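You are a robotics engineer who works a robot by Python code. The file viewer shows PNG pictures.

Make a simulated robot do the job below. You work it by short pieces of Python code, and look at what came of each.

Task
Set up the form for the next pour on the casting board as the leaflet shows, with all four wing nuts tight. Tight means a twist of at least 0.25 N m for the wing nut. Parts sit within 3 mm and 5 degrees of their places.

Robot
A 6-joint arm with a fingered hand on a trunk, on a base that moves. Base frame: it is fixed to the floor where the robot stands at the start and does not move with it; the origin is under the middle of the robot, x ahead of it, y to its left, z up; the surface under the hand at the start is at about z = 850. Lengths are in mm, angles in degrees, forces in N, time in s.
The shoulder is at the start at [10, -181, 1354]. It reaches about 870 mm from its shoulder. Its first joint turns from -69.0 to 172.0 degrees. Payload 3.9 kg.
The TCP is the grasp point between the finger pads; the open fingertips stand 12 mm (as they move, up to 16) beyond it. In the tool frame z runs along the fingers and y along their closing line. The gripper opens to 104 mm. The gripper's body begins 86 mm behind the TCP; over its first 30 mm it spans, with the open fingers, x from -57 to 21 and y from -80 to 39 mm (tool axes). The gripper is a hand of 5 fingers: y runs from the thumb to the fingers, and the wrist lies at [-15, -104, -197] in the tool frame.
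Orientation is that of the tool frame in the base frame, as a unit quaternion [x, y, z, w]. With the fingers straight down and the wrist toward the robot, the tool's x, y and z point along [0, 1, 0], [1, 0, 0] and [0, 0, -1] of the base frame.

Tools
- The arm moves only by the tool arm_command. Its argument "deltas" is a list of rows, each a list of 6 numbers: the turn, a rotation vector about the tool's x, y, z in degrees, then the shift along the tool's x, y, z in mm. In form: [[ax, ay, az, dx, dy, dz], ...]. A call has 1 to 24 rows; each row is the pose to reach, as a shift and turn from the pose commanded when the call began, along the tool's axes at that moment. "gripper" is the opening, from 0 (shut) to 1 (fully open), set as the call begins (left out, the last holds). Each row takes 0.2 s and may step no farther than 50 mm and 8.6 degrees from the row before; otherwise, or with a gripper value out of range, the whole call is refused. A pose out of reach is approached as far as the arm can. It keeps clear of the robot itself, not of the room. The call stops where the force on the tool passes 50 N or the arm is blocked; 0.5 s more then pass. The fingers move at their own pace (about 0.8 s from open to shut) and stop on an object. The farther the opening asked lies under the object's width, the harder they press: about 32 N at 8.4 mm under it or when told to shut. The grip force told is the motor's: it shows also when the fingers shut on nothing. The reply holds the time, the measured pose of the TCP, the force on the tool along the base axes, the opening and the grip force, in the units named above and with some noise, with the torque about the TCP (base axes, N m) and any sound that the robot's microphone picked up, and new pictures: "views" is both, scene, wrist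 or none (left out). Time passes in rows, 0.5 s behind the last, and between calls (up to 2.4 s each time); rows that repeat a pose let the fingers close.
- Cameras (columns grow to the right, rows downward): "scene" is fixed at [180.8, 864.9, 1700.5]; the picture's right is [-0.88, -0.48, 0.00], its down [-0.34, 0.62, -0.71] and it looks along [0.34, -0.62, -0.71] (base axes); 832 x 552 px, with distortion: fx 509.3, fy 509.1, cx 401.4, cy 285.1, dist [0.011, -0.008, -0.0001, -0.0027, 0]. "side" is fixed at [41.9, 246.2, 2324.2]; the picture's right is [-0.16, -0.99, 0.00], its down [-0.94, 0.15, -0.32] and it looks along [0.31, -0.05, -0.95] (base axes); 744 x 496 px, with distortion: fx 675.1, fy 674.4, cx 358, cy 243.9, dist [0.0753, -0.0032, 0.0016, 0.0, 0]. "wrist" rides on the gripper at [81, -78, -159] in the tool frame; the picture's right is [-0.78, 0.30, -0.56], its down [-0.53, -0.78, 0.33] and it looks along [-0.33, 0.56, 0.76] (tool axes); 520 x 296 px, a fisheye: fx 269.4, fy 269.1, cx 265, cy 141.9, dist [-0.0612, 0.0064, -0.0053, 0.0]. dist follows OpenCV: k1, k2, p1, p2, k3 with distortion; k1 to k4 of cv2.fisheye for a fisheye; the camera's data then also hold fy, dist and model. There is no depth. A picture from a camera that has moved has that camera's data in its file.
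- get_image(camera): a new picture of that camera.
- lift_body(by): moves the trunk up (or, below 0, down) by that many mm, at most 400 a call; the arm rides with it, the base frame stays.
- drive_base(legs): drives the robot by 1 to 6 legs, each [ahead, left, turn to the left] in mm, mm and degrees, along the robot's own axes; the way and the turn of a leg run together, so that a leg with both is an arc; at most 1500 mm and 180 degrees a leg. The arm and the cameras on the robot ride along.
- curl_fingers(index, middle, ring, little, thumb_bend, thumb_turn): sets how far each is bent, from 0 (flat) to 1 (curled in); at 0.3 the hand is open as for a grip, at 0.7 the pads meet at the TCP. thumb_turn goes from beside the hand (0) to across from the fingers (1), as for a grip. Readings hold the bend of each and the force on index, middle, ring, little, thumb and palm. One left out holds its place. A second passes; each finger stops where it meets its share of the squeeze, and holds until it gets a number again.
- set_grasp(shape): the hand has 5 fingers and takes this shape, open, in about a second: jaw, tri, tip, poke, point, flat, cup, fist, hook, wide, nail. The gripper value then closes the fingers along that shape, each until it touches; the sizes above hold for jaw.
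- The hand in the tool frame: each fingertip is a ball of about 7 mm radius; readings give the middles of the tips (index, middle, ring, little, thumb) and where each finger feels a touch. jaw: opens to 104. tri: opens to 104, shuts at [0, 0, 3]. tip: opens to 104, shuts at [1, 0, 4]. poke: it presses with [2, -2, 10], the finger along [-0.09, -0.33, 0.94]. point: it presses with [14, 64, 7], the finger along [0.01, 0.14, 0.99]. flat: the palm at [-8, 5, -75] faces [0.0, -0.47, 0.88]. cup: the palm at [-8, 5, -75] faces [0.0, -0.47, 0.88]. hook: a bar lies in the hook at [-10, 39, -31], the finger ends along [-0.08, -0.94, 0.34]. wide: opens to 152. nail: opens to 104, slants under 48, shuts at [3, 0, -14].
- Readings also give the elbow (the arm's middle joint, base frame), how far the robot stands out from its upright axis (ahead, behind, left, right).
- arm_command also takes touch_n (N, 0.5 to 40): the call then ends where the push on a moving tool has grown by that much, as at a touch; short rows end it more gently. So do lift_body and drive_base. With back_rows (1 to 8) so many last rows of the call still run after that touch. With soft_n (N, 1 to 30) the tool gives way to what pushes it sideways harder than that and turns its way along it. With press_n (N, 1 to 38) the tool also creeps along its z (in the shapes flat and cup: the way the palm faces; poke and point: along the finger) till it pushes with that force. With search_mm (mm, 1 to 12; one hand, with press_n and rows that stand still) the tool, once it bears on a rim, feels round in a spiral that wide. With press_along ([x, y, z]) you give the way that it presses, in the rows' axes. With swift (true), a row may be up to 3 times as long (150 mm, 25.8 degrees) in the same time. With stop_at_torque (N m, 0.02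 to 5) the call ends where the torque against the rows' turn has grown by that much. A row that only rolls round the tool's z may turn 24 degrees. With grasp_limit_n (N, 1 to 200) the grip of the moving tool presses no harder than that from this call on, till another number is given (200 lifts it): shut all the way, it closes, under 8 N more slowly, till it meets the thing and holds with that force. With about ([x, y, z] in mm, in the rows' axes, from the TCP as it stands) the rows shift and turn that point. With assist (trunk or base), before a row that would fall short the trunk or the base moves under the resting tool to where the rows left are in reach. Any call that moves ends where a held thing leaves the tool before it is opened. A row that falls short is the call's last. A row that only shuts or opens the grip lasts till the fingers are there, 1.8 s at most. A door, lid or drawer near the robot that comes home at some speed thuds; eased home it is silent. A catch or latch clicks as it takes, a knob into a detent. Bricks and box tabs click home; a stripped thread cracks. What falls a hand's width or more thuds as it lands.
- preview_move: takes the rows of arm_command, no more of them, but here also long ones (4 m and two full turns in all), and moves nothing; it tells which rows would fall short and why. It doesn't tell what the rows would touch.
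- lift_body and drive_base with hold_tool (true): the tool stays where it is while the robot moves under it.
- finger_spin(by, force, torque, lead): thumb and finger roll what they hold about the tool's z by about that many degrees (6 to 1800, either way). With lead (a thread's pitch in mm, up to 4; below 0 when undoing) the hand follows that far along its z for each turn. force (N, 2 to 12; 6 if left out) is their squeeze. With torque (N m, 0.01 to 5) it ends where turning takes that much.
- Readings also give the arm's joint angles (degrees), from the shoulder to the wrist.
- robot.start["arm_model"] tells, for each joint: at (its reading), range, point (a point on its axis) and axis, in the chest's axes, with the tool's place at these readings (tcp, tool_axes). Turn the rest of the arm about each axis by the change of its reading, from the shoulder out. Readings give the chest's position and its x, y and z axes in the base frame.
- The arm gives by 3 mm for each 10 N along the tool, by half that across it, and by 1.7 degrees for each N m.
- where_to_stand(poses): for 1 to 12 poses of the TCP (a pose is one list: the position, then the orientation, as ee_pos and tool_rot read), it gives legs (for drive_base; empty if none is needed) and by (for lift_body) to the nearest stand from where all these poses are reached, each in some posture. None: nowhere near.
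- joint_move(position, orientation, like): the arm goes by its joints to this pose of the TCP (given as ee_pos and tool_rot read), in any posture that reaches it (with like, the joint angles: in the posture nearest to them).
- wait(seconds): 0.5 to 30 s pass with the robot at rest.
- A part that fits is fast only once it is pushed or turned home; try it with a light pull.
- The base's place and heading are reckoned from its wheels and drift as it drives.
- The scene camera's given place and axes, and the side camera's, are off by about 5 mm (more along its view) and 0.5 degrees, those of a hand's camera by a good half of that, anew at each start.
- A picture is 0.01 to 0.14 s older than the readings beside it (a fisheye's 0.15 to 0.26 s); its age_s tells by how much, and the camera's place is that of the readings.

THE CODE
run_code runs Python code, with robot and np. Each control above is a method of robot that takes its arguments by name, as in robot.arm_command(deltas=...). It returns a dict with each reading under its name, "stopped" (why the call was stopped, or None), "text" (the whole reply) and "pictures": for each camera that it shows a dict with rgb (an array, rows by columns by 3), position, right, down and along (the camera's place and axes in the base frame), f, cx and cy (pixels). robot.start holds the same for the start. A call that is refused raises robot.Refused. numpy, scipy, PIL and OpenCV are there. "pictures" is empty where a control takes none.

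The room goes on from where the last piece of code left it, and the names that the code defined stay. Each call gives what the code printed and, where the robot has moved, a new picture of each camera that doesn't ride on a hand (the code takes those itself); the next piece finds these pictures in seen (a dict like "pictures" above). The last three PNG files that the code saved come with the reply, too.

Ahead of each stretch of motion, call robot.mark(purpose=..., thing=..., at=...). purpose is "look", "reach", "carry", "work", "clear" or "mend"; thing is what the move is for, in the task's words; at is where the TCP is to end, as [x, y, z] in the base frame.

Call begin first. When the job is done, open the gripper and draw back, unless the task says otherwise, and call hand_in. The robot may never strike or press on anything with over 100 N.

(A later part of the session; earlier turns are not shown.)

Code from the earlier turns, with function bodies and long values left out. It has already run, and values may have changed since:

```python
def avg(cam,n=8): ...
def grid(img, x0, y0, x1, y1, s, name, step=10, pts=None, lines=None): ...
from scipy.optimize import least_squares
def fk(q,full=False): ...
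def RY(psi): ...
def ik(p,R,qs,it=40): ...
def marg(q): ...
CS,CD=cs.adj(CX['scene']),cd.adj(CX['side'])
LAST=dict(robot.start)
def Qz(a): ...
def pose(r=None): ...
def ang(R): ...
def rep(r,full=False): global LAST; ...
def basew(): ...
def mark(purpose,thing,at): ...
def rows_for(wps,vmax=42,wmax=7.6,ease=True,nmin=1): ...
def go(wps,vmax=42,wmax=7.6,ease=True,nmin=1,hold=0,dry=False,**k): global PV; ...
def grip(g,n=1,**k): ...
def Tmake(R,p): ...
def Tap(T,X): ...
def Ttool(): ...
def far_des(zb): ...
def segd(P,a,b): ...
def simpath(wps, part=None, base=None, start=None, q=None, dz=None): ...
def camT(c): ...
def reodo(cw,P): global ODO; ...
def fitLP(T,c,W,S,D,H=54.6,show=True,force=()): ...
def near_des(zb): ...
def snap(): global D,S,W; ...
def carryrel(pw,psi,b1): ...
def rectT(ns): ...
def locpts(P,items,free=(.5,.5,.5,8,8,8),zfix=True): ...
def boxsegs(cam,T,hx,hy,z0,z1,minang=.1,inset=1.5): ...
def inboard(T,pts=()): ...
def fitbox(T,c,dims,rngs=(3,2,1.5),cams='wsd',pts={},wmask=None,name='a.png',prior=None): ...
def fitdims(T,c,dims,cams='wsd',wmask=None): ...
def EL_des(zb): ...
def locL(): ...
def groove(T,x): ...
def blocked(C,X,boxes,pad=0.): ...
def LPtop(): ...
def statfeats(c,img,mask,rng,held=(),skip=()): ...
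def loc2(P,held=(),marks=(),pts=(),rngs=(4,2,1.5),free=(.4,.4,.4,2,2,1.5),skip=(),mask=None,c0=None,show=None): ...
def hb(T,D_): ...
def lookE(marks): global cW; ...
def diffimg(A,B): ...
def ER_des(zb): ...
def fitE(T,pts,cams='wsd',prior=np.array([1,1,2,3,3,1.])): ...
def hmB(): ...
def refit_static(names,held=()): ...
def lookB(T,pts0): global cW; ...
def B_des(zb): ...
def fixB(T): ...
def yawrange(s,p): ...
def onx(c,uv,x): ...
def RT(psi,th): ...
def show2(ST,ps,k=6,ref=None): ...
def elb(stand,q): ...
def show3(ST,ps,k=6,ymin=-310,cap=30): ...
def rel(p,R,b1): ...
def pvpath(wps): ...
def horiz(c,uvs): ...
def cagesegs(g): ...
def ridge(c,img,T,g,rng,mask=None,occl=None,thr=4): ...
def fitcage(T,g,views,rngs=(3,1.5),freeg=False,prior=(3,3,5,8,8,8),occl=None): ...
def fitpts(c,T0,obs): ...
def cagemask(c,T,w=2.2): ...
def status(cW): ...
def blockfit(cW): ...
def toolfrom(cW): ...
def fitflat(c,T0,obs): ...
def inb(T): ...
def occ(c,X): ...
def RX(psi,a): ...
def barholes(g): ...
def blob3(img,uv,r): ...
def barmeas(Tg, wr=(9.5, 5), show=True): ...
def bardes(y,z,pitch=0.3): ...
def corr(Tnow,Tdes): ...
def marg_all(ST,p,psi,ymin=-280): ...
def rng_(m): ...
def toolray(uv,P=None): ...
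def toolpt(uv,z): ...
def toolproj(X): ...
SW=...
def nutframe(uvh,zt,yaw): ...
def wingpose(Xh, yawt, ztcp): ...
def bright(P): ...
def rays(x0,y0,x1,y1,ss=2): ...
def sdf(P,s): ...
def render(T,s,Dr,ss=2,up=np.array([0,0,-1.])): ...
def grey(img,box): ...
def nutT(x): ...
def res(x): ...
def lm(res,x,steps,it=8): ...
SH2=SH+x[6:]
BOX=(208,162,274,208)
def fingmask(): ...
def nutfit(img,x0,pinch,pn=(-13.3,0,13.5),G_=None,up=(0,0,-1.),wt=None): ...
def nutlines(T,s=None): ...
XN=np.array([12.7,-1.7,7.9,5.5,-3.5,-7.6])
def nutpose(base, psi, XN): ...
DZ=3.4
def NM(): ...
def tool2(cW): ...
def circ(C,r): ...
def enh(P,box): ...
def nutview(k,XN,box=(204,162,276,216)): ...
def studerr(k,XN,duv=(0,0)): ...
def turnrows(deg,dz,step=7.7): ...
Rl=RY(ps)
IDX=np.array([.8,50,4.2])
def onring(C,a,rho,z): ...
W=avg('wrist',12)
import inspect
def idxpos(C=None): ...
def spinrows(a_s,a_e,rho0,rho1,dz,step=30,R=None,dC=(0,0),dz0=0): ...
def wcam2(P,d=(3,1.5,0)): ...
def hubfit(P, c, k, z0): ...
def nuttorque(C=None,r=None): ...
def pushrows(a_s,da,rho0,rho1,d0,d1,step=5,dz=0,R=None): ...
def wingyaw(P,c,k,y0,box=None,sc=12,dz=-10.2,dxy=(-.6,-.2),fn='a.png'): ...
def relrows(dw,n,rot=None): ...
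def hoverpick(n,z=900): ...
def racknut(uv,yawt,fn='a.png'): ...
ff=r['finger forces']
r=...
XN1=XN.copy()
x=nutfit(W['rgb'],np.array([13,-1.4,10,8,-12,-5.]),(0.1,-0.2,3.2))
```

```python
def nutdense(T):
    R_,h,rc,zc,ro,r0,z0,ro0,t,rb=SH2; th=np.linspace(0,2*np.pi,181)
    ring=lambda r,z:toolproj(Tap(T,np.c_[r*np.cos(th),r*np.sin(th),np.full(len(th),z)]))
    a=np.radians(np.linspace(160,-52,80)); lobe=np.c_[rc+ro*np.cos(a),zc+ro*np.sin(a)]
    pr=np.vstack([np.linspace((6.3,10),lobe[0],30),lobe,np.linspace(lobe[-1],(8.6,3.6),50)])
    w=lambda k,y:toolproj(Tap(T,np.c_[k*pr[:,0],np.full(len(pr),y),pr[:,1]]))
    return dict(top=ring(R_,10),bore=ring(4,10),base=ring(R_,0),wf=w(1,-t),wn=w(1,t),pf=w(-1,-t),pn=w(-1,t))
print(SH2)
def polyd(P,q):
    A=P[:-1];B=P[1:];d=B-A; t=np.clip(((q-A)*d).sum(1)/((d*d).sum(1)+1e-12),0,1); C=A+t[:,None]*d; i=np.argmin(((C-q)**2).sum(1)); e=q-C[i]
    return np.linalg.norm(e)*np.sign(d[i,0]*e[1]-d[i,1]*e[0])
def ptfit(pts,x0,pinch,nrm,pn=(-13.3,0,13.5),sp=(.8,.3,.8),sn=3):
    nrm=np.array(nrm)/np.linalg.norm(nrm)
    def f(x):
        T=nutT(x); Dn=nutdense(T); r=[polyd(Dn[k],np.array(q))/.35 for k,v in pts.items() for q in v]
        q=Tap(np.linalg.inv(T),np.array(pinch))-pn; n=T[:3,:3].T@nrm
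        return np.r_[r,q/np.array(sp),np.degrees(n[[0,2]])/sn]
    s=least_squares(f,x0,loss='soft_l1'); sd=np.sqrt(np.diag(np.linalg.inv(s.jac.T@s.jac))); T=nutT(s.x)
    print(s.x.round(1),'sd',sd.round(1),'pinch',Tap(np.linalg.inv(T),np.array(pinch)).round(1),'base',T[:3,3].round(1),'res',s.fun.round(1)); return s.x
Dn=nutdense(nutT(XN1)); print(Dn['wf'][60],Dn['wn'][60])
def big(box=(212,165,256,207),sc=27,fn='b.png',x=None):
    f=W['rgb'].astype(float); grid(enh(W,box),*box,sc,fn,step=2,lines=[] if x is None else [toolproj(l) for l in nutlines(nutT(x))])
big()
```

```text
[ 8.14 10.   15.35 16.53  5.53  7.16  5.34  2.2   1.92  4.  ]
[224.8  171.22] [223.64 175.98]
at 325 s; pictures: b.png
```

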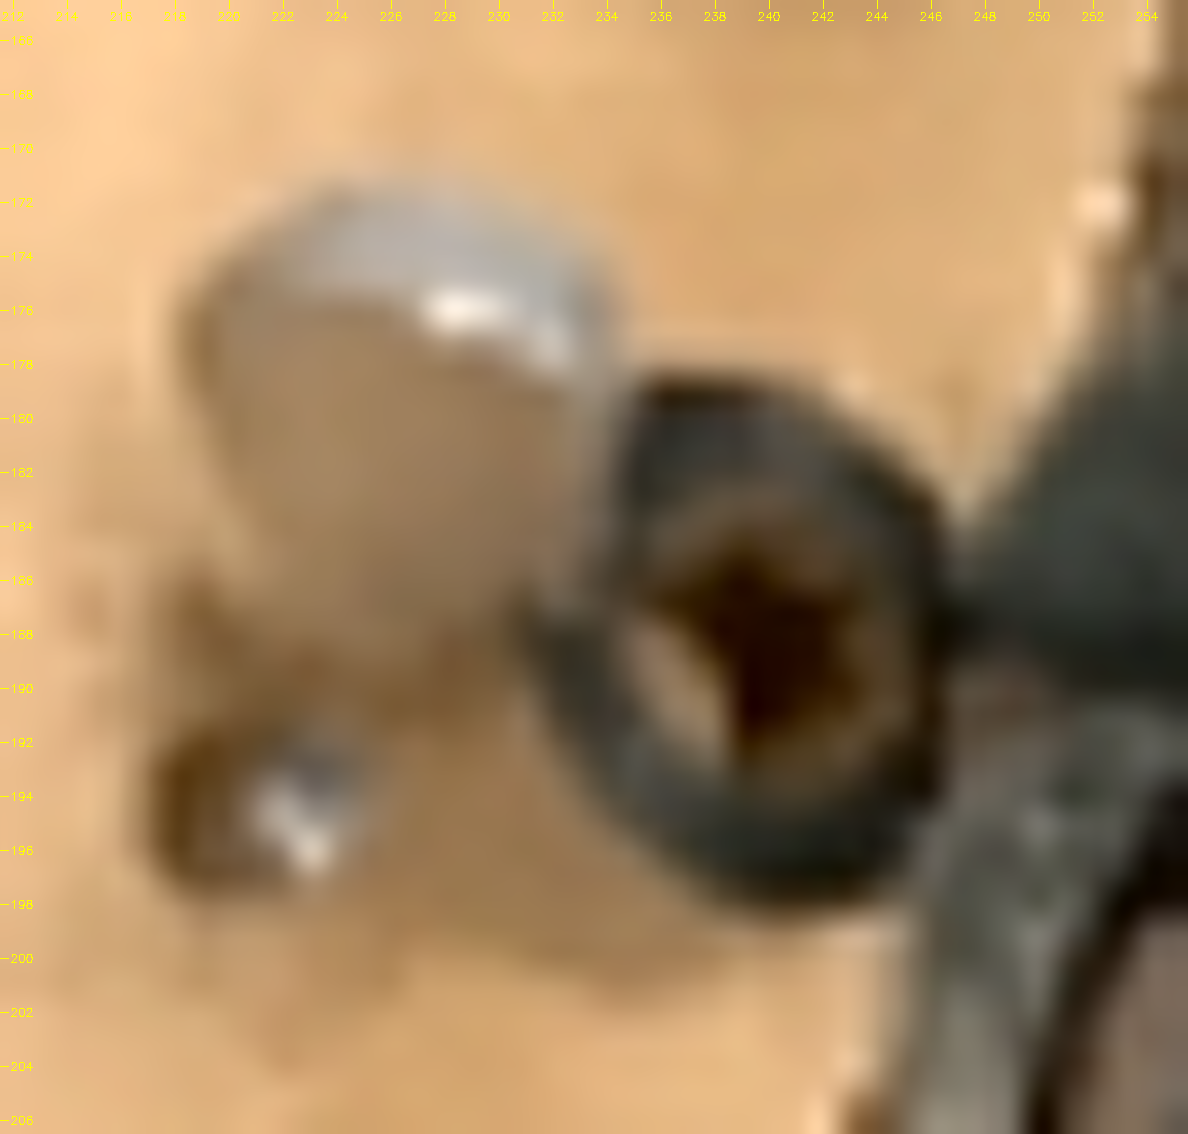

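```python
pts=dict(top=[(237.5,178.3),(240.5,178.8),(243,180.4),(245.5,182.7),(243.5,198.5),(240.5,198.7),(238,197.9),(235.5,196),(233,193.3),(231.3,190),(230.5,187.5)],
 bore=[(239.5,182.9),(243,185),(244.7,189.5),(241,194.3),(237.5,193),(234.9,189.5),(235,185.5)],
 base=[(234.5,201.6),(231,201),(227.5,199)],
 wf=[(224,171.6),(227.5,171.2),(231,172.2),(233.8,174.8),(234.7,178)],
 wn=[(222,175.7),(225,175.7),(229,177),(232,178.8),(218.3,178),(219.3,182),(221,185.8)])
ft=np.array(LAST['fingertips']); nrm=ft[0]-ft[4]; print(nrm)
for x0 in ([13,-1.4,10,8,-12,-5.],[13,-1.4,6,8,8,-5.]):
    x=ptfit(pts,np.array(x0),(0.1,-0.2,3.2),nrm)
big(x=x)
```

```text
[ 1.9 13.5  2.2]
[12.5 -2.2  5.7  8.4  1.3 -8.3] sd [0.4 0.3 0.8 1.3 1.2 1. ] pinch [-12.5   0.2  12.7] base [12.5 -3.7 15.6] res [-0.5 -0.4 -1.2 -1.1 -0.1  0.1 -0.2 -1.1 -1.1 -1.  -0.4  1.3  1.2  1.   2.5  1.9  1.9  1.3 -2.7 -1.9 -0.6 -1.4  0.6  0.9 -0.3  1.5  0.7  0.7 -0.4 -0.8 -0.2
  1.6  4.   1.   0.6 -0.9 -0.2 -0.3]
[12.5 -2.2  5.7  8.4  1.3 -8.3] sd [0.4 0.3 0.8 1.3 1.2 1. ] pinch [-12.5   0.2  12.7] base [12.5 -3.7 15.6] res [-0.5 -0.4 -1.2 -1.1 -0.1  0.1 -0.2 -1.1 -1.1 -1.  -0.4  1.3  1.2  1.   2.5  1.9  1.9  1.3 -2.7 -1.9 -0.6 -1.4  0.6  0.9 -0.3  1.5  0.7  0.7 -0.4 -0.8 -0.2
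  1.6  4.   1.   0.6 -0.9 -0.2 -0.3]
at 325 s; pictures: b.png
```

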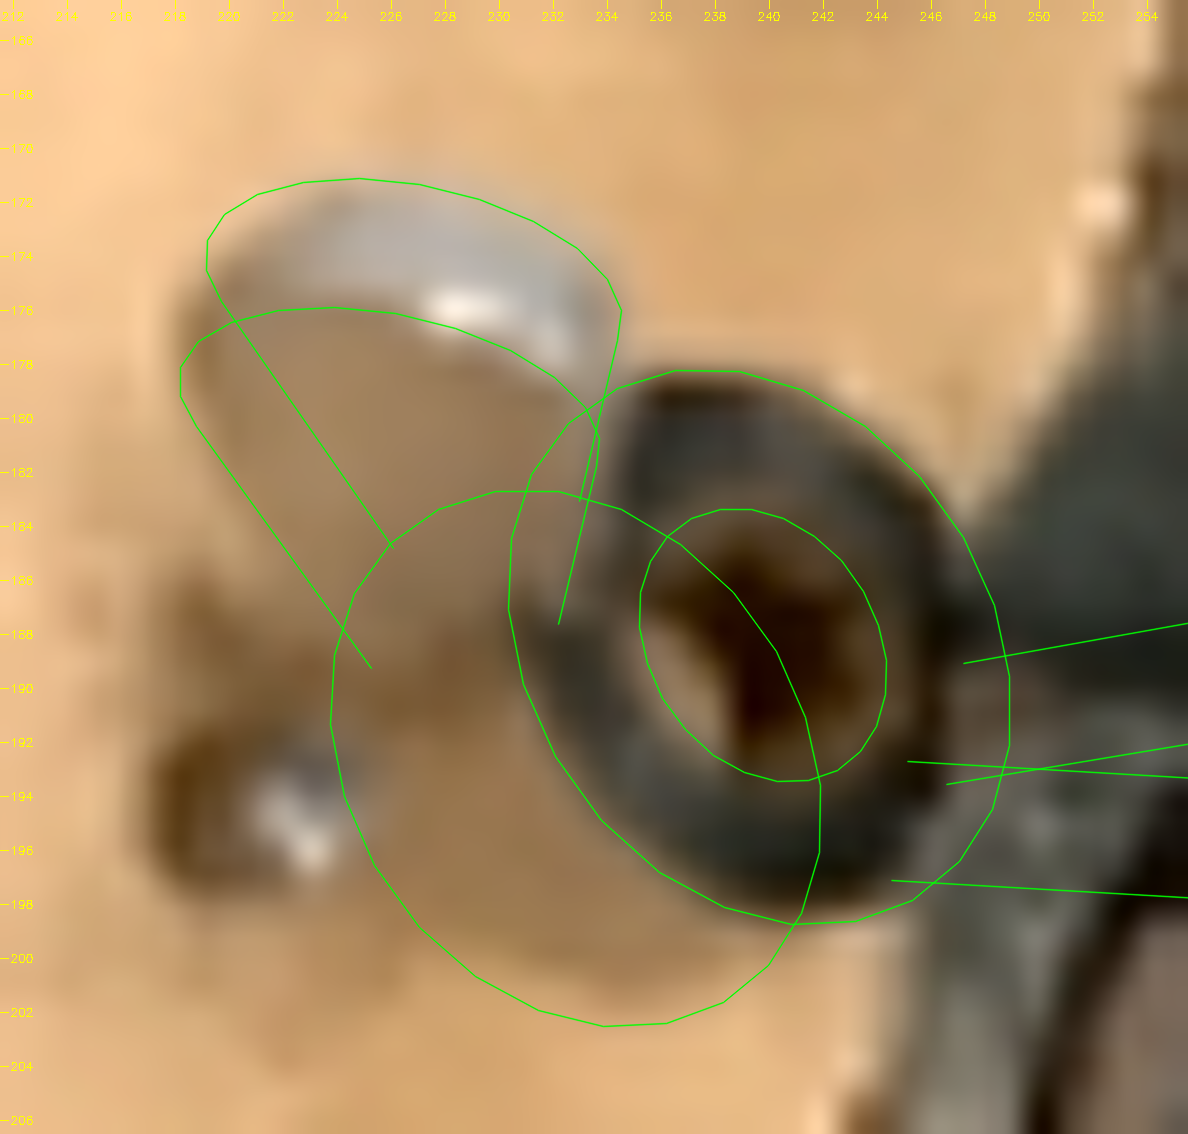

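```python
XN=np.array([12.6,-2.1,6.2,8.2,1.3,-8.2]); k='sNL'
hv,Rh=nutpose(SW[k]+[0,0,DZ+12],66,XN); print(hv,ang(Rh))
p,_=pose(); print(p)
wps1=[((420,-145,945),RY(-92)),((425,-60,985),RY(-60)),((415,60,992),RY(-10))]
wps2=[((375,190,992),RY(38)),(hv+[4,-12,10],Rh),(hv,Rh)]
qq=simpath(wps1+wps2)
e=nutpose(SW[k]+[0,0,DZ-4],66,XN); R2=Qz(-111)@e[1]; C=SW[k]+[0,0,DZ-4]
print('turn'); qq=simpath([e]+[(C+Qz(-a)@(e[0]-C),Qz(-a)@e[1]) for a in (40,80,111)],start=(hv,Rh),q=qq)
print('circle'); simpath([(onring(SW[k],a,18,952)-Rl@IDX,Rl) for a in (-60,-150,-240,-330)],start=(hv,Rl),q=qq)
print(len(rows_for(wps1+wps2,wmax=8.3)))
```

```text
[348.7  261.59 974.1 ] [65.68  7.53 -3.51]
[ 419.83 -157.54  909.8 ]
[ 420. -151.  927.] -95 True [8, 45, 0, 75, 11, -102, 111] m 13 elbow [ 104.  -77. 1126.] part-link -1
[ 420. -145.  945.] -92 True [6, 47, 0, 80, 13, -104, 111] m 11 elbow [ 100.  -89. 1132.] part-link -1
[ 422. -102.  965.] -76 True [2, 48, 0, 92, 12, -102, 102] m 13 elbow [  87.  -99. 1131.] part-link -1
[425. -60. 985.] -60 True [-1, 48, 0, 101, 11, -100, 92] m 15 elbow [  80. -104. 1131.] part-link -1
[420.   0. 988.] -35 True [-5, 47, 0, 110, 11, -91, 76] m 24 elbow [  63. -109. 1124.] part-link -1
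[415.  60. 992.] -10 True [-6, 45, 0, 115, 15, -81, 57] m 29 elbow [  56. -103. 1116.] part-link -1
[395. 125. 992.] 14 True [-4, 39, 0, 119, 21, -77, 34] m 25 elbow [  49.  -80. 1095.] part-link -1
[375. 190. 992.] 38 True [2, 31, 0, 119, 31, -80, 8] m 25 elbow [  53.  -35. 1071.] part-link -1
[364. 220. 988.] 52 True [1, 31, 0, 119, 40, -75, -5] m 25 elbow [  50.  -36. 1070.] part-link -1
[353. 250. 984.] 66 True [2, 30, 0, 118, 49, -73, -20] m 26 elbow [  53.  -28. 1068.] part-link -1
[351. 256. 979.] 66 True [3, 28, 0, 117, 48, -74, -20] m 27 elbow [  49.  -18. 1062.] part-link -1
[349. 262. 974.] 66 True [3, 26, 0, 117, 46, -75, -21] m 27 elbow [  45.   -8. 1057.] part-link -1
turn
[349. 262. 966.] 66 True [3, 25, 0, 116, 46, -74, -22] m 28 elbow [  42.   -6. 1055.] part-link -1
[349. 262. 958.] 66 True [2, 25, 0, 115, 46, -73, -23] m 29 elbow [  39.   -4. 1053.] part-link -1
[346. 258. 958.] 46 True [-1, 15, 0, 119, 23, -72, -7] m 25 elbow [  -3.   31. 1032.] part-link -1
[343. 255. 958.] 26 True [-2, 3, 0, 119, -1, -72, 5] m 25 elbow [ -41.   91. 1020.] part-link -1
[339. 254. 958.] 6 True [0, -9, 0, 115, -24, -72, 19] m 14 elbow [ -67.  152. 1024.] part-link -1
[335. 253. 958.] -14 True [2, -16, 0, 108, -44, -74, 38] m 7 elbow [ -74.  193. 1034.] part-link -1
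[332. 255. 958.] -29 True [6, -18, 0, 102, -56, -80, 53] m 5 elbow [ -66.  216. 1042.] part-link -1
[329. 256. 958.] -45 True [10, -19, 0, 94, -62, -89, 68] m 4 elbow [ -46.  231. 1049.] part-link -1
circle
[329. 273. 965.] -45 True [15, -18, 0, 95, -54, -96, 65] m 5 elbow [ -24.  238. 1055.] part-link -1
[310. 285. 956.] -45 True [12, -22, 0, 95, -57, -94, 66] m 1 elbow [ -47.  248. 1057.] part-link -1
[298. 288. 956.] -45 False [10, -23, 0, 97, -59, -93, 66] m 0 elbow [ -58.  249. 1057.] part-link -1
[285. 291. 956.] -45 False [9, -23, 0, 98, -62, -92, 66] m 0 elbow [ -65.  245. 1055.] part-link -1
[289. 304. 956.] -45 False [10, -23, 0, 95, -62, -92, 67] m 0 elbow [ -59.  249. 1057.] part-link -1
[292. 316. 956.] -45 False [12, -23, 0, 93, -63, -92, 68] m 0 elbow [ -52.  253. 1059.] part-link -1
[304. 313. 956.] -45 False [13, -23, 0, 92, -61, -93, 69] m 0 elbow [ -45.  257. 1062.] part-link -1
[316. 309. 956.] -45 False [15, -23, 0, 90, -59, -93, 69] m 0 elbow [ -38.  261. 1065.] part-link -1
23
at 325 s; pictures: none, as the robot has not moved
```

```python
def scan(k,psis,q0):
    base=basew(); dz=LAST['chest position'][2]-1353.5; Tc=Tmake(Qz(base[2]),[base[0],base[1],0])@Tmake(np.eye(3),[-27,0,1353.5+dz-5]); Ti=np.linalg.inv(Tc)
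    qs=np.array(q0,float)
    for psi in psis:
        R=RY(psi); qs,ok=ik(Tap(Ti,SW[k]+[0,0,12]),Ti[:3,:3]@R,qs); m0=marg(qs); ms=[];ex=[]
        for a in range(0,360,90):
            q_,ok2=ik(Tap(Ti,onring(SW[k],a,18,953)-R@IDX),Ti[:3,:3]@R,qs); ms.append(marg(q_) if ok2 else -1); ex.append(Tap(Tc,fk(q_,True)[2])[2])
        ex=np.array(ex); print(k,psi,'axis',ok,round(m0),qs.round().astype(int).tolist(),'circle',round(min(ms)),'elbow',ex[np.argmin(ex[:,0])].round())
scan('sNL',range(105,-76,-15),[3,26,0,117,46,-75,-21])
print(robot.start['arm_model'])
```

```text
sNL 105 axis True 14 [17, 21, 0, 101, 59, -101, -58] circle 16 elbow [  96.  -13. 1084.]
sNL 90 axis True 22 [12, 22, 0, 107, 53, -93, -45] circle 25 elbow [  69.  -44. 1083.]
sNL 75 axis True 27 [8, 20, 0, 112, 44, -88, -32] circle 23 elbow [  39.  -55. 1075.]
sNL 60 axis True 29 [6, 15, 0, 115, 31, -85, -19] circle 18 elbow [   3.  -35. 1054.]
sNL 45 axis True 27 [4, 9, 0, 117, 17, -84, -9] circle 15 elbow [ -37.   19. 1030.]
sNL 30 axis True 25 [4, 2, 0, 116, 2, -83, 1] circle 16 elbow [ -75.   92. 1020.]
sNL 15 axis True 18 [5, -5, 0, 114, -13, -82, 11] circle 10 elbow [-103.  160. 1028.]
sNL 0 axis True 13 [6, -10, 0, 110, -26, -82, 24] circle 1 elbow [-119.  208. 1043.]
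sNL -15 axis True 9 [8, -14, 0, 106, -38, -84, 37] circle -1 elbow [-109.  220. 1046.]
sNL -30 axis True 8 [11, -15, 0, 100, -46, -88, 52] circle -1 elbow [ -89.  231. 1049.]
sNL -45 axis True 7 [14, -16, 0, 94, -51, -95, 66] circle -1 elbow [ -64.  246. 1056.]
sNL -60 axis True 8 [19, -15, 0, 87, -53, -103, 81] circle -1 elbow [ -34.  263. 1067.]
sNL -75 axis True 3 [23, -14, 0, 81, -51, -112, 95] circle 1 elbow [  -1.  276. 1081.]
{'at': [51.72, 13.91, 0.0, 89.13, 13.78, -103.84, -0.29], 'range': [[-66.0, 170.0], [-23.0, 147.0], [0.0, 0.0], [2.0, 144.0], [-164.0, 164.0], [-115.0, 115.0], [-172.0, 172.0]], 'point': [[37.8, -108.0, 1.4], [37.8, -177.7, 1.6], [113.5, -201.7, -58.0], [308.7, -257.7, -173.4], [392.3, -265.1, -116.3], [521.8, -327.2, 43.9], [555.0, -327.4, 0.1]], 'axis': [[0.0, -1.0, 0.0026], [-0.6182, -0.0021, -0.786], [0.0, 0.0, 0.0], [-0.1889, -0.9703, 0.1511], [0.6297, -0.0016, 0.7769], [-0.004, -1.0, 0.0012], [0.6037, -0.0034, -0.7972]], 'slides': [False, False, False, False, False, False, False], 'tcp': [626.7, -313.0, -153.2], 'tool_axes': [[0.0, 1.0, -0.0042], [1.0, 0.0, 0.0024], [0.0024, -0.0042, -1.0]]}
at 325 s; pictures: none, as the robot has not moved
```

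```python
C=SW['sNL']+[0,0,DZ-4]
e=nutpose(C,95,XN)
path=wps1+[((375,190,992),RY(45)),(e[0]+[0,0,16],e[1]),e]+[(C+Qz(-a)@(e[0]-C),Qz(-a)@e[1]) for a in range(10,151,10)]
print(len(path),pvpath(path))
for psi in (90,75,60,45,30,15,0):
    path=wps1+[((375,190,992),RY(psi))]+[(onring(SW['sNL'],a,19,952)-RY(psi)@IDX,RY(psi)) for a in range(0,-361,-45)]
    print(psi,pvpath(path)[:260].replace('\n',' | '))
```

```text
21 would fall short: row 14, 15, 16, 17, 18, 19, 20, 21 (row 14: the arm would meet the robot's body; short by 2.0 mm and 11.0 degrees; another posture of the arm reaches the last pose; with assist the robot looks for a place from which the rows are in reach)
fingertips at the last pose, as now bent (base frame): [[337.0, 255.0, 953.0], [320.0, 263.0, 1014.0], [303.0, 256.0, 1020.0], [293.0, 251.0, 1026.0], [328.0, 264.0, 954.0]]
90 every row is in reach | fingertips at the last pose, as now bent (base frame): [[361.0, 224.0, 951.0], [370.0, 216.0, 1013.0], [388.0, 213.0, 1020.0], [399.0, 213.0, 1026.0], [363.0, 211.0, 953.0]]
75 every row is in reach | fingertips at the last pose, as now bent (base frame): [[350.0, 225.0, 951.0], [356.0, 215.0, 1013.0], [373.0, 208.0, 1020.0], [383.0, 205.0, 1026.0], [348.0, 212.0, 953.0]]
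60 every row is in reach | fingertips at the last pose, as now bent (base frame): [[339.0, 230.0, 951.0], [343.0, 218.0, 1013.0], [357.0, 207.0, 1020.0], [366.0, 202.0, 1026.0], [334.0, 217.0, 953.0]]
45 every row is in reach | fingertips at the last pose, as now bent (base frame): [[330.0, 237.0, 951.0], [330.0, 225.0, 1013.0], [341.0, 210.0, 1020.0], [349.0, 202.0, 1026.0], [322.0, 226.0, 953.0]]
30 would fall short: row 9, 10, 11, 12 (row 9: the arm would meet the robot's body; short by 13.0 mm and 0.0 degrees; another posture of the arm reaches the last pose; with assist the robot looks for a place from which the rows are in reach) | fingertips at the las
15 would fall short: row 5, 6, 7, 8, 9, 10, 11, 12, 13 (row 5: the arm would meet the robot's body; short by 31.0 mm and 0.0 degrees; the last pose is in reach with the trunk moved by -150.0 mm; with assist the robot looks for a place from which the rows are in r
0 would fall short: row 5, 6, 7, 8, 9, 10, 11, 12, 13 (row 5: the arm would meet the robot's body; short by 56.0 mm and 0.0 degrees; no clear posture reaches the last pose from here; it does with the base 71.0 mm ahead and 71.0 to the left; it does with the tool
at 325 s; pictures: scene, side
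```

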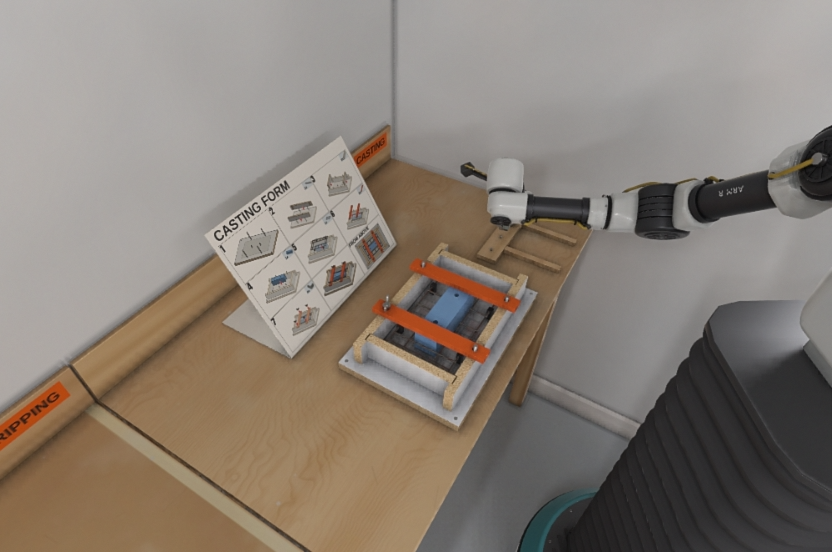

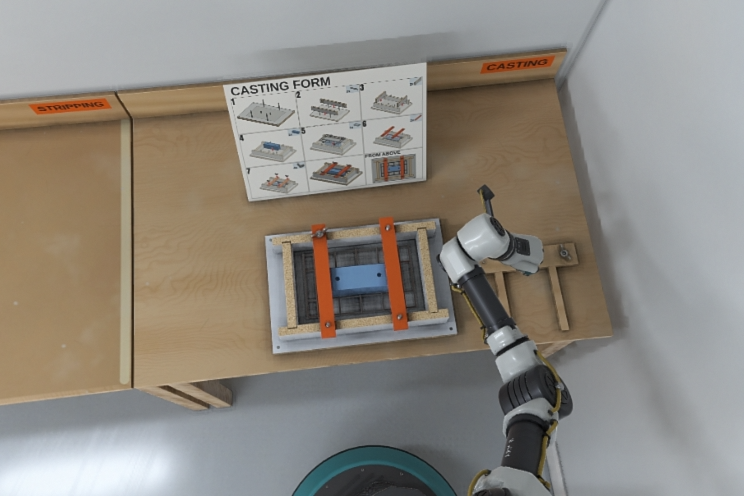

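```python
import re
def short(t): 
    t=t.split('\n')[0]; return 'ok' if t.startswith('every') else t[:150]
for k in ('sFR','sNR'):
    C=SW[k]+[0,0,DZ-4]; e=nutpose(C,80,XN)
    pre=[((420,-145,945),RY(-92)),((425,-70,985),RY(-55)),((SW[k][0],40,992),RY(10))]
    path=pre+[(e[0]+[0,0,16],e[1]),e]+[(C+Qz(-a)@(e[0]-C),Qz(-a)@e[1]) for a in range(10,161,10)]
    print(k,len(path),short(pvpath(path)))
    for psi in (90,60,30,0,-30,-45,-60):
        path=pre+[(SW[k]+[0,0,50],RY(psi))]+[(onring(SW[k],a,19,952)-RY(psi)@IDX,RY(psi)) for a in range(0,-361,-45)]
        print('  circle',psi,short(pvpath(path)))
    path=pre+[(SW[k]+[0,0,50],RY(60))]+[(SW[k]+[0,0,12],RY(a)) for a in range(60,141,10)]; print('  up',short(pvpath(path)))
    path=pre+[(SW[k]+[0,0,50],RY(0))]+[(SW[k]+[0,0,12],RY(a)) for a in range(0,-121,-10)]; print('  down',short(pvpath(path)))
scan('sFR',range(105,-91,-15),[30,26,0,60,46,-75,-21]); scan('sNR',range(120,-91,-15),[3,46,0,117,46,-75,-21])
```

```text
sFR 21 ok
  circle 90 would fall short: row 5, 6, 7, 11, 12, 13 (row 5: the arm is stretched; short by 48.0 mm and 0.0 degrees; the last pose is in reach with the trunk mov
  circle 60 ok
  circle 30 ok
  circle 0 ok
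  circle -30 ok
  circle -45 ok
  circle -60 ok
  up would fall short: row 9, 10, 11, 12, 13 (row 9: the arm is stretched; short by 2.0 mm and 10.0 degrees; no clear posture reaches the last pose from he
  down would fall short: row 16, 17 (row 16: joint 3 at its end (1 is at the shoulder); short by 2.0 mm and 12.0 degrees; no clear posture reaches the last p
sNR 21 would fall short: row 3, 4, 5, 6, 7, 8, 9, 14, 15, 16, 17, 18, 19, 20, 21 (row 3: the arm can't take that pose from this posture; short by 89.0 mm and
  circle 90 would fall short: row 3, 4, 5, 6, 7, 8, 9, 10, 11, 12, 13 (row 3: the arm can't take that pose from this posture; short by 89.0 mm and 41.0 degrees; a
  circle 60 would fall short: row 3, 4, 5, 6, 7, 8, 9, 10, 11, 12, 13 (row 3: the arm can't take that pose from this posture; short by 89.0 mm and 41.0 degrees; n
  circle 30 would fall short: row 3, 4, 5, 6, 7, 8, 9, 10, 11, 12, 13 (row 3: the arm can't take that pose from this posture; short by 89.0 mm and 41.0 degrees; a
  circle 0 would fall short: row 3, 4, 10 (row 3: the arm can't take that pose from this posture; short by 89.0 mm and 41.0 degrees; another posture of the arm r
  circle -30 would fall short: row 3, 4, 8, 9, 10, 11, 12 (row 3: the arm can't take that pose from this posture; short by 89.0 mm and 41.0 degrees; the last pose 
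  circle -45 would fall short: row 3, 4, 5, 6, 7, 8, 9, 10, 11, 12, 13 (row 3: the arm can't take that pose from this posture; short by 89.0 mm and 41.0 degrees; t
  circle -60 would fall short: row 3, 4, 8, 9, 10, 11, 12 (row 3: the arm can't take that pose from this posture; short by 89.0 mm and 41.0 degrees; another postur
  up would fall short: row 3, 4, 5, 6, 7, 8, 9, 10, 11, 12, 13 (row 3: the arm can't take that pose from this posture; short by 89.0 mm and 41.0 degrees; a
  down would fall short: row 3, 4, 9, 10, 11, 12, 13, 14, 15, 16, 17 (row 3: the arm can't take that pose from this posture; short by 89.0 mm and 41.0 degree
sFR 105 axis False 11 [66, 31, 0, 13, 47, -95, -110] circle -1 elbow [ 251.   61. 1263.]
sFR 90 axis False 18 [60, 33, 0, 20, 53, -87, -94] circle -1 elbow [ 231.   26. 1224.]
sFR 75 axis False 0 [75, 52, 0, 2, -82, 115, -172] circle -1 elbow [ 234.  -38. 1390.]
sFR 60 axis False 0 [56, 41, 0, 7, -118, 65, -172] circle -1 elbow [ 175.  -51. 1179.]
sFR 45 axis False 0 [32, 44, 0, 45, -116, 62, -172] circle -1 elbow [ 131.  -98. 1168.]
sFR 30 axis False 0 [24, 45, 0, 59, -124, 57, -172] circle -1 elbow [ 112. -119. 1172.]
sFR 15 axis False 0 [21, 45, 0, 68, -138, 58, -172] circle -1 elbow [ 109. -118. 1167.]
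sFR 0 axis True 12 [21, 44, 0, 73, -152, 64, -160] circle 12 elbow [ 111.  -97. 1148.]
sFR -15 axis False 0 [23, 40, 0, 76, -164, 72, -143] circle -1 elbow [ 117.  -63. 1125.]
sFR -30 axis False 0 [26, 37, 0, 76, -164, 81, -130] circle -1 elbow [ 126.  -21. 1108.]
sFR -45 axis False 0 [30, 33, 0, 75, -164, 91, -119] circle -1 elbow [ 140.   18. 1104.]
sFR -60 axis False 0 [35, 31, 0, 72, -164, 100, -109] circle -1 elbow [ 157.   51. 1111.]
sFR -75 axis False 0 [40, 29, 0, 66, -164, 107, -99] circle -1 elbow [ 178.   80. 1129.]
sFR -90 axis False 0 [47, 27, 0, 56, -164, 112, -88] circle -1 elbow [ 204.  106. 1160.]
sNR 120 axis True 19 [6, 49, 0, 99, 87, -96, -77] circle 14 elbow [ 107. -123. 1172.]
sNR 105 axis True 35 [-2, 56, 0, 105, 90, -80, -64] circle 33 elbow [  94. -170. 1235.]
sNR 90 axis True 34 [-11, 63, 0, 110, 88, -63, -49] circle -1 elbow [  93. -181. 1261.]
sNR 75 axis True 28 [-20, 69, 0, 116, 80, -47, -28] circle -1 elbow [ 176. -122. 1413.]
sNR 60 axis True 23 [-28, 71, 0, 121, 60, -38, 0] circle -1 elbow [  69. -192. 1257.]
sNR 45 axis True 21 [-29, 65, 0, 123, 41, -43, 22] circle -1 elbow [  44. -196. 1239.]
sNR 30 axis True 19 [-25, 53, 0, 125, 27, -56, 34] circle -1 elbow [  47. -203. 1260.]
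sNR 15 axis True 18 [-20, 40, 0, 126, 15, -70, 40] circle -1 elbow [ -46. -126. 1105.]
sNR 0 axis True 19 [-14, 28, 0, 125, 2, -81, 45] circle 9 elbow [ -90.  -64. 1061.]
sNR -15 axis True 22 [-9, 19, 0, 122, -10, -89, 50] circle 13 elbow [-102.   32. 1027.]
sNR -30 axis True 20 [-4, 12, 0, 118, -20, -95, 57] circle 19 elbow [ -94.   95. 1021.]
sNR -45 axis True 13 [1, 8, 0, 113, -28, -102, 67] circle 14 elbow [ -74.  133. 1022.]
sNR -60 axis True 6 [5, 6, 0, 107, -33, -109, 77] circle 7 elbow [ -44.  155. 1026.]
sNR -75 axis False 0 [10, 5, 0, 101, -34, -115, 89] circle -1 elbow [  -9.  166. 1032.]
sNR -90 axis False 0 [14, 6, 0, 96, -33, -115, 102] circle -1 elbow [  28.  172. 1043.]
at 325 s; pictures: scene, side
```

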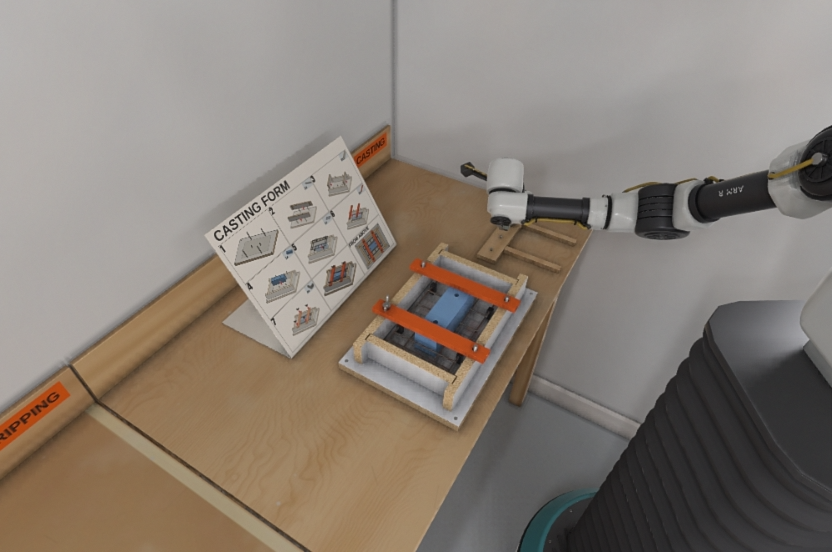

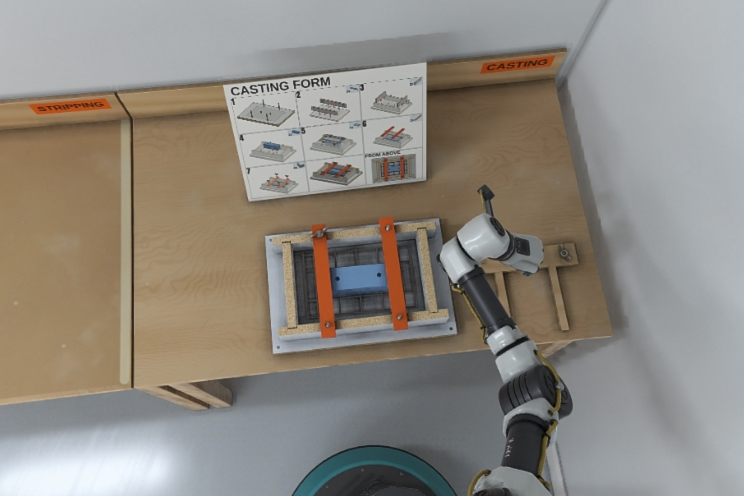

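```python
k='sFR'
hv,Rh=nutpose(SW[k]+[0,0,DZ+11],66,XN); print(hv,ang(Rh))
wps=[((424,-140,948),RY(-86)),((455,-60,985),RY(-42)),((505,40,992),RY(15)),(hv+[-3,-8,10],Qz(-10)@Rh),(hv,Rh)]
simpath(wps); print(len(rows_for(wps,wmax=8.0)))
mark('carry','wing nut',hv-[0,0,15])
go(wps,wmax=8.0,hold=1); print(LAST['fingertips'],LAST['finger forces'])
snap(); cW=loc2(W,mask=NM(),rngs=(3,2,1.5),free=(.3,.3,.3,1.5,1.5,1.5),show='c.png'); T=nutview(k,XN)
```

```text
[539.94 101.11 973.1 ] [65.68  7.53 -3.51]
[ 422. -149.  929.] -92 True [7, 46, 0, 76, 11, -101, 109] m 14 elbow [ 101.  -81. 1126.] part-link -1
[ 424. -140.  948.] -86 True [4, 48, 0, 83, 13, -101, 107] m 14 elbow [  95.  -96. 1134.] part-link -1
[ 440. -100.  966.] -64 True [0, 50, 0, 92, 13, -94, 94] m 21 elbow [  85. -110. 1139.] part-link -1
[455. -60. 985.] -42 True [-3, 53, 0, 99, 17, -85, 80] m 30 elbow [  82. -124. 1152.] part-link -1
[480. -10. 988.] -13 True [-1, 52, 0, 99, 24, -71, 54] m 44 elbow [  87. -119. 1150.] part-link -1
[505.  40. 992.] 15 True [8, 49, 0, 93, 38, -65, 19] m 50 elbow [ 110.  -91. 1142.] part-link -1
[521.  67. 988.] 35 True [14, 48, 0, 86, 55, -60, -10] m 55 elbow [ 127.  -79. 1146.] part-link -1
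[537.  93. 983.] 56 True [25, 45, 0, 72, 70, -67, -42] m 48 elbow [ 160.  -43. 1153.] part-link -1
[538.  97. 978.] 61 True [29, 43, 0, 66, 71, -70, -50] m 45 elbow [ 171.  -30. 1157.] part-link -1
[540. 101. 973.] 66 True [34, 42, 0, 60, 72, -74, -58] m 41 elbow [ 183.  -14. 1164.] part-link -1
22
t 329.6 stop None p [539.4 101.1 971.6] ypr [65.5   7.75 -3.73] F [-0.4, 0.5, 0.7] M [0.03, -0.01, 0.03] gap 0.3 gf 13.7 q [34, 41, 0, 61, 71, -73, -57]
[[0.9, 4.4, 4.0], [-8.3, -2.4, -58.1], [-25.4, -4.2, -64.8], [-36.7, -5.1, -70.7], [-0.2, -7.9, 3.3]] [13.4, 0.1, 0.0, 0.0, 13.5, 0.0]
loc n 505 adj [-0.44 -0.08  0.05 -1.51  4.42 -0.65] med 0.44 pts []
nut base - stud tip [ 1.8 -0.6  7.8] axis [-0.   -0.01  1.  ] tcp [541.7 100.4 966.5] [539.39 101.06 971.6 ]
at 330 s; pictures: scene, side, c.png, a.png, b.png
```

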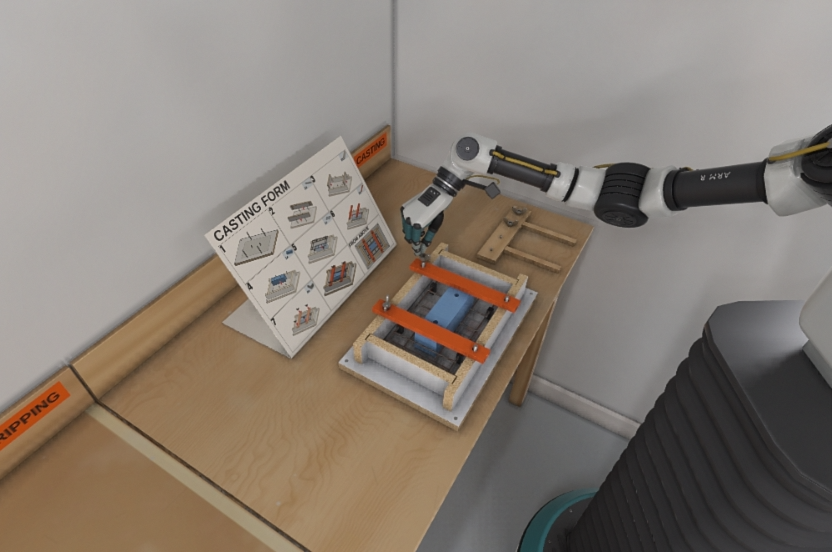

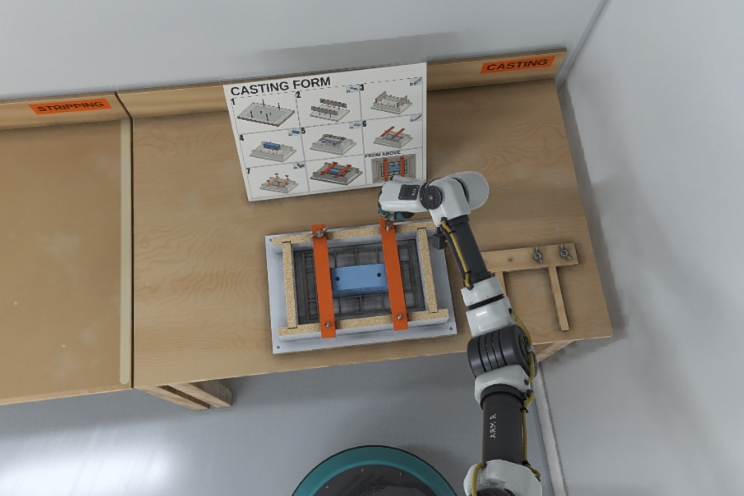

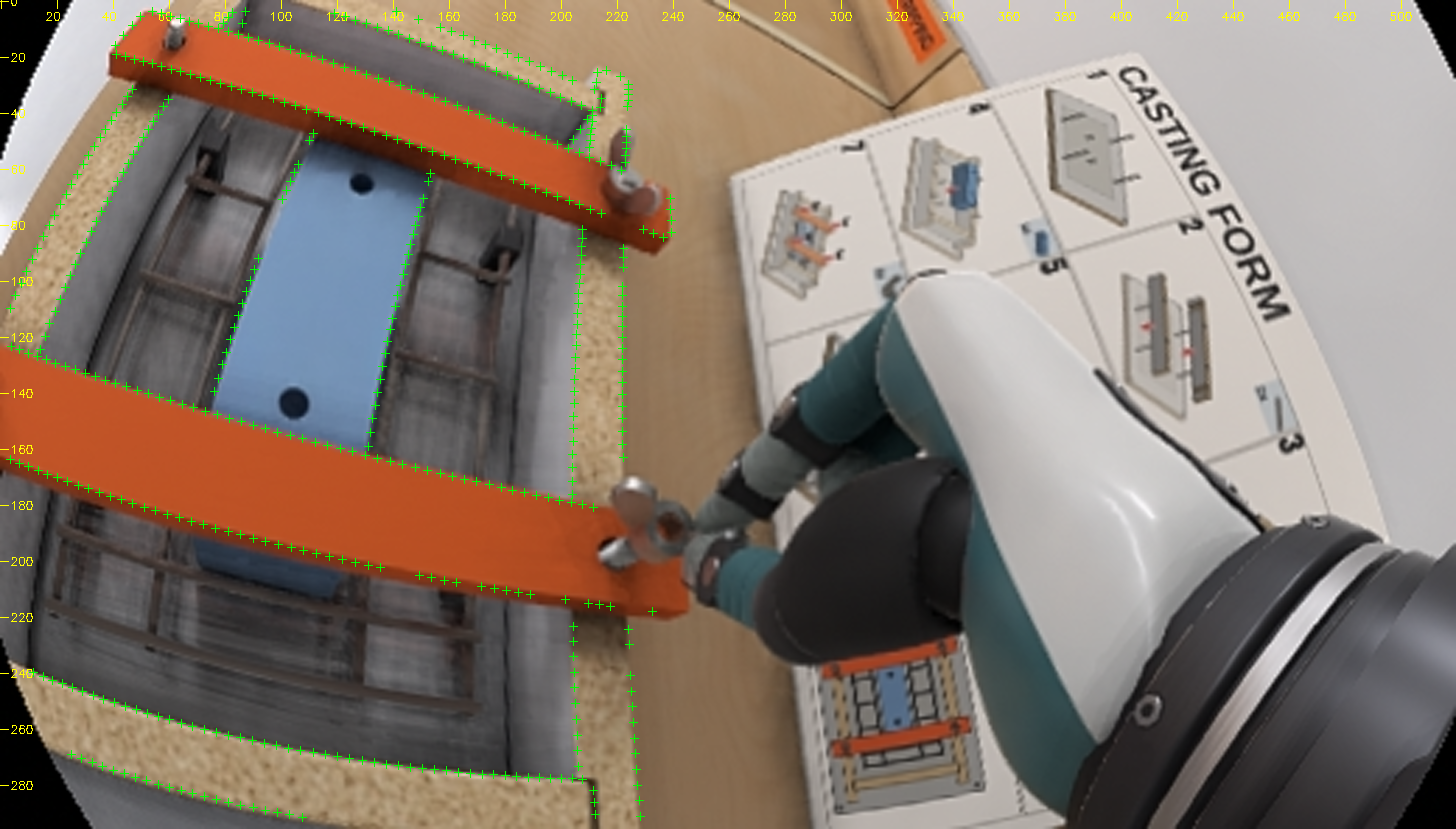

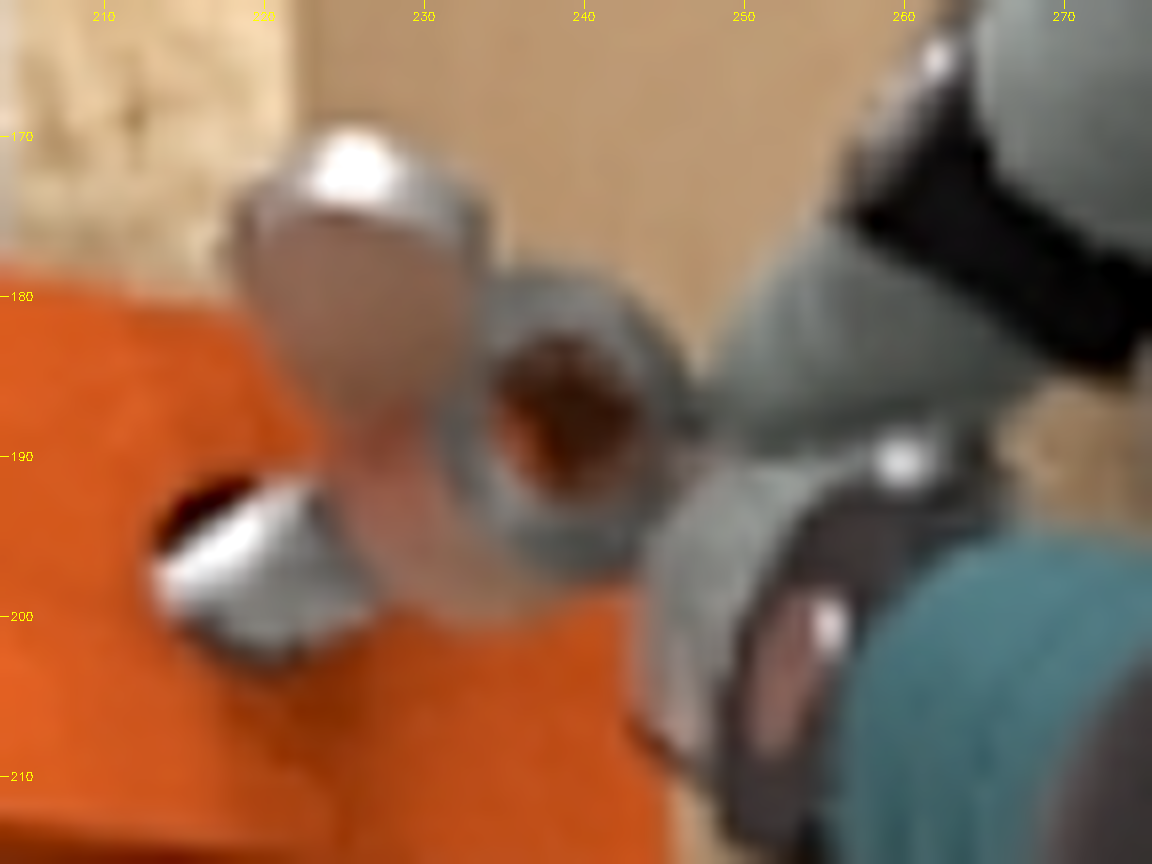

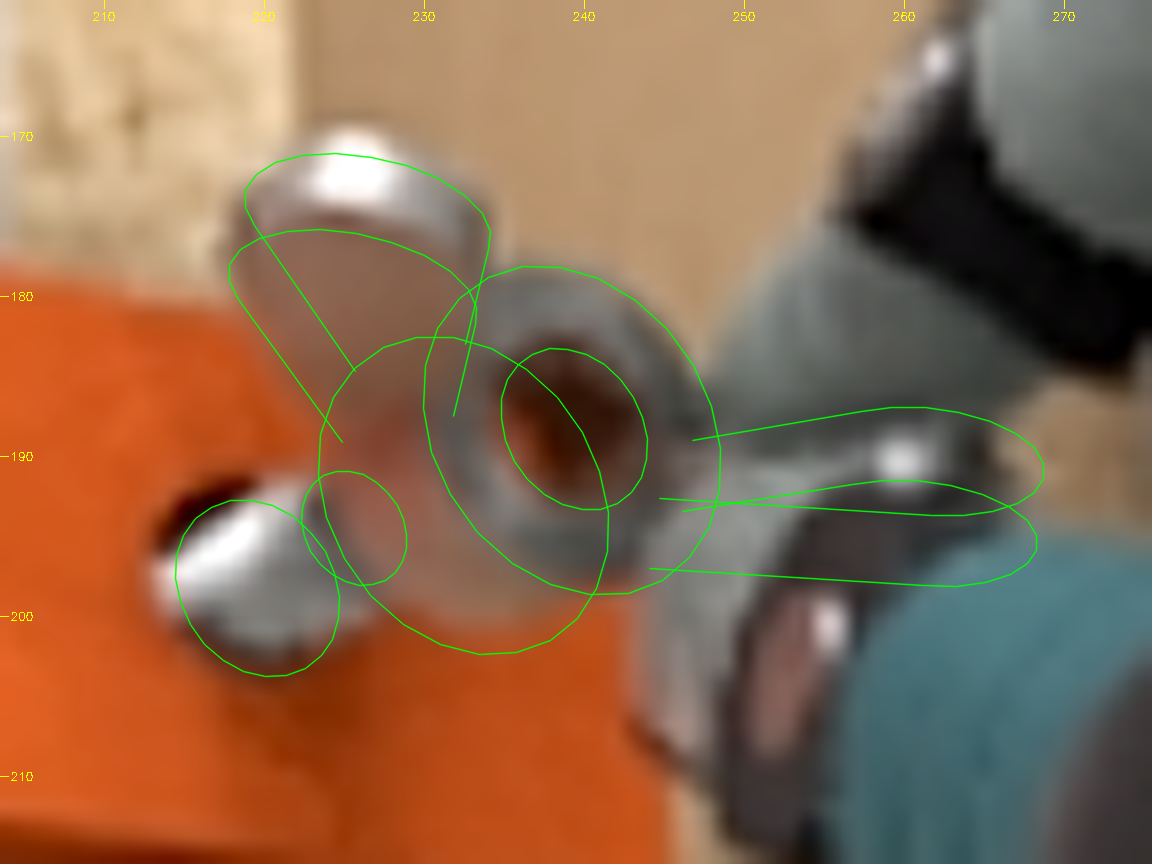

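```python
pts=dict(top=[(237.25,178),(241,178.9),(244.1,181.2),(246.3,184),(239.1,197.9),(236,196.5),(232.9,193.7),(231,190.3)],
 bore=[(238.2,182.3),(234.4,186.5),(239.4,193.3),(244,189)],
 base=[(234.1,200.9),(229.8,199.9),(226.6,197.4),(224.1,193.4)],
 wf=[(233.5,174),(234.1,176.5),(231,171.6),(221,172)],
 wn=[(224.1,174.9),(228.5,175.6),(217.8,177.8),(219.8,182.8),(222.9,187.1)])
x=ptfit(pts,XN,(0.2,-0.6,3.4),(1.3,13,1.5),sn=5)
x2=ptfit(pts,XN,(0.2,-0.1,3.4),(1.9,13,2.2),sn=3)
for xx in (x,x2): print(studerr(k,xx,(.15,.25)),(tool2(cW)@nutT(xx))[:3,2].round(3))
big(x=x)
# second view: scene camera
Tn=tool2(cW)@nutT(x); u=CS.proj(SW[k]); bx=(int(u[0]-16),int(u[1]-22),int(u[0]+16),int(u[1]+10)); S=avg('scene',8)
grid(enh(S,bx),*bx,28,'a.png',step=5); grid(enh(S,bx),*bx,28,'c.png',step=5,lines=[CS.proj(l) for l in nutlines(Tn)]+[CS.proj(circ(SW[k],3))])
```

```text
[13.  -2.1  5.6  9.   1.8 -7.7] sd [0.5 0.5 1.1 1.5 1.2 1.2] pinch [-12.8   0.6  12.6] base [13.1 -3.7 15.5] res [-0.9 -0.6 -0.8 -0.8 -0.3 -0.3 -0.3 -0.5  1.6  0.9  1.2  0.5 -3.6 -2.8 -2.1 -1.3 -0.5  0.1  0.6 -3.3  0.2  0.7  0.1  2.1  1.7  0.6  2.1 -1.1 -0.4  0.5]
[13.  -2.   5.8  9.4  1.9 -8.1] sd [0.4 0.4 0.9 1.3 1.1 1.1] pinch [-12.8   0.3  12.8] base [13.1 -3.7 15.6] res [-0.9 -0.5 -0.6 -0.6 -0.1 -0.1 -0.1 -0.4  1.5  0.8  1.3  0.6 -3.7 -2.9 -2.2 -1.3 -0.4  0.2  0.6 -3.1  0.3  0.7  0.1  2.   1.5  0.6  1.1 -0.9 -0.  -0. ]
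[ 1.14 -0.4   8.3 ] [0.01 0.   1.  ]
[ 1.19 -0.41  8.18] [0.01 0.01 1.  ]
at 330 s; pictures: b.png, a.png, c.png
```

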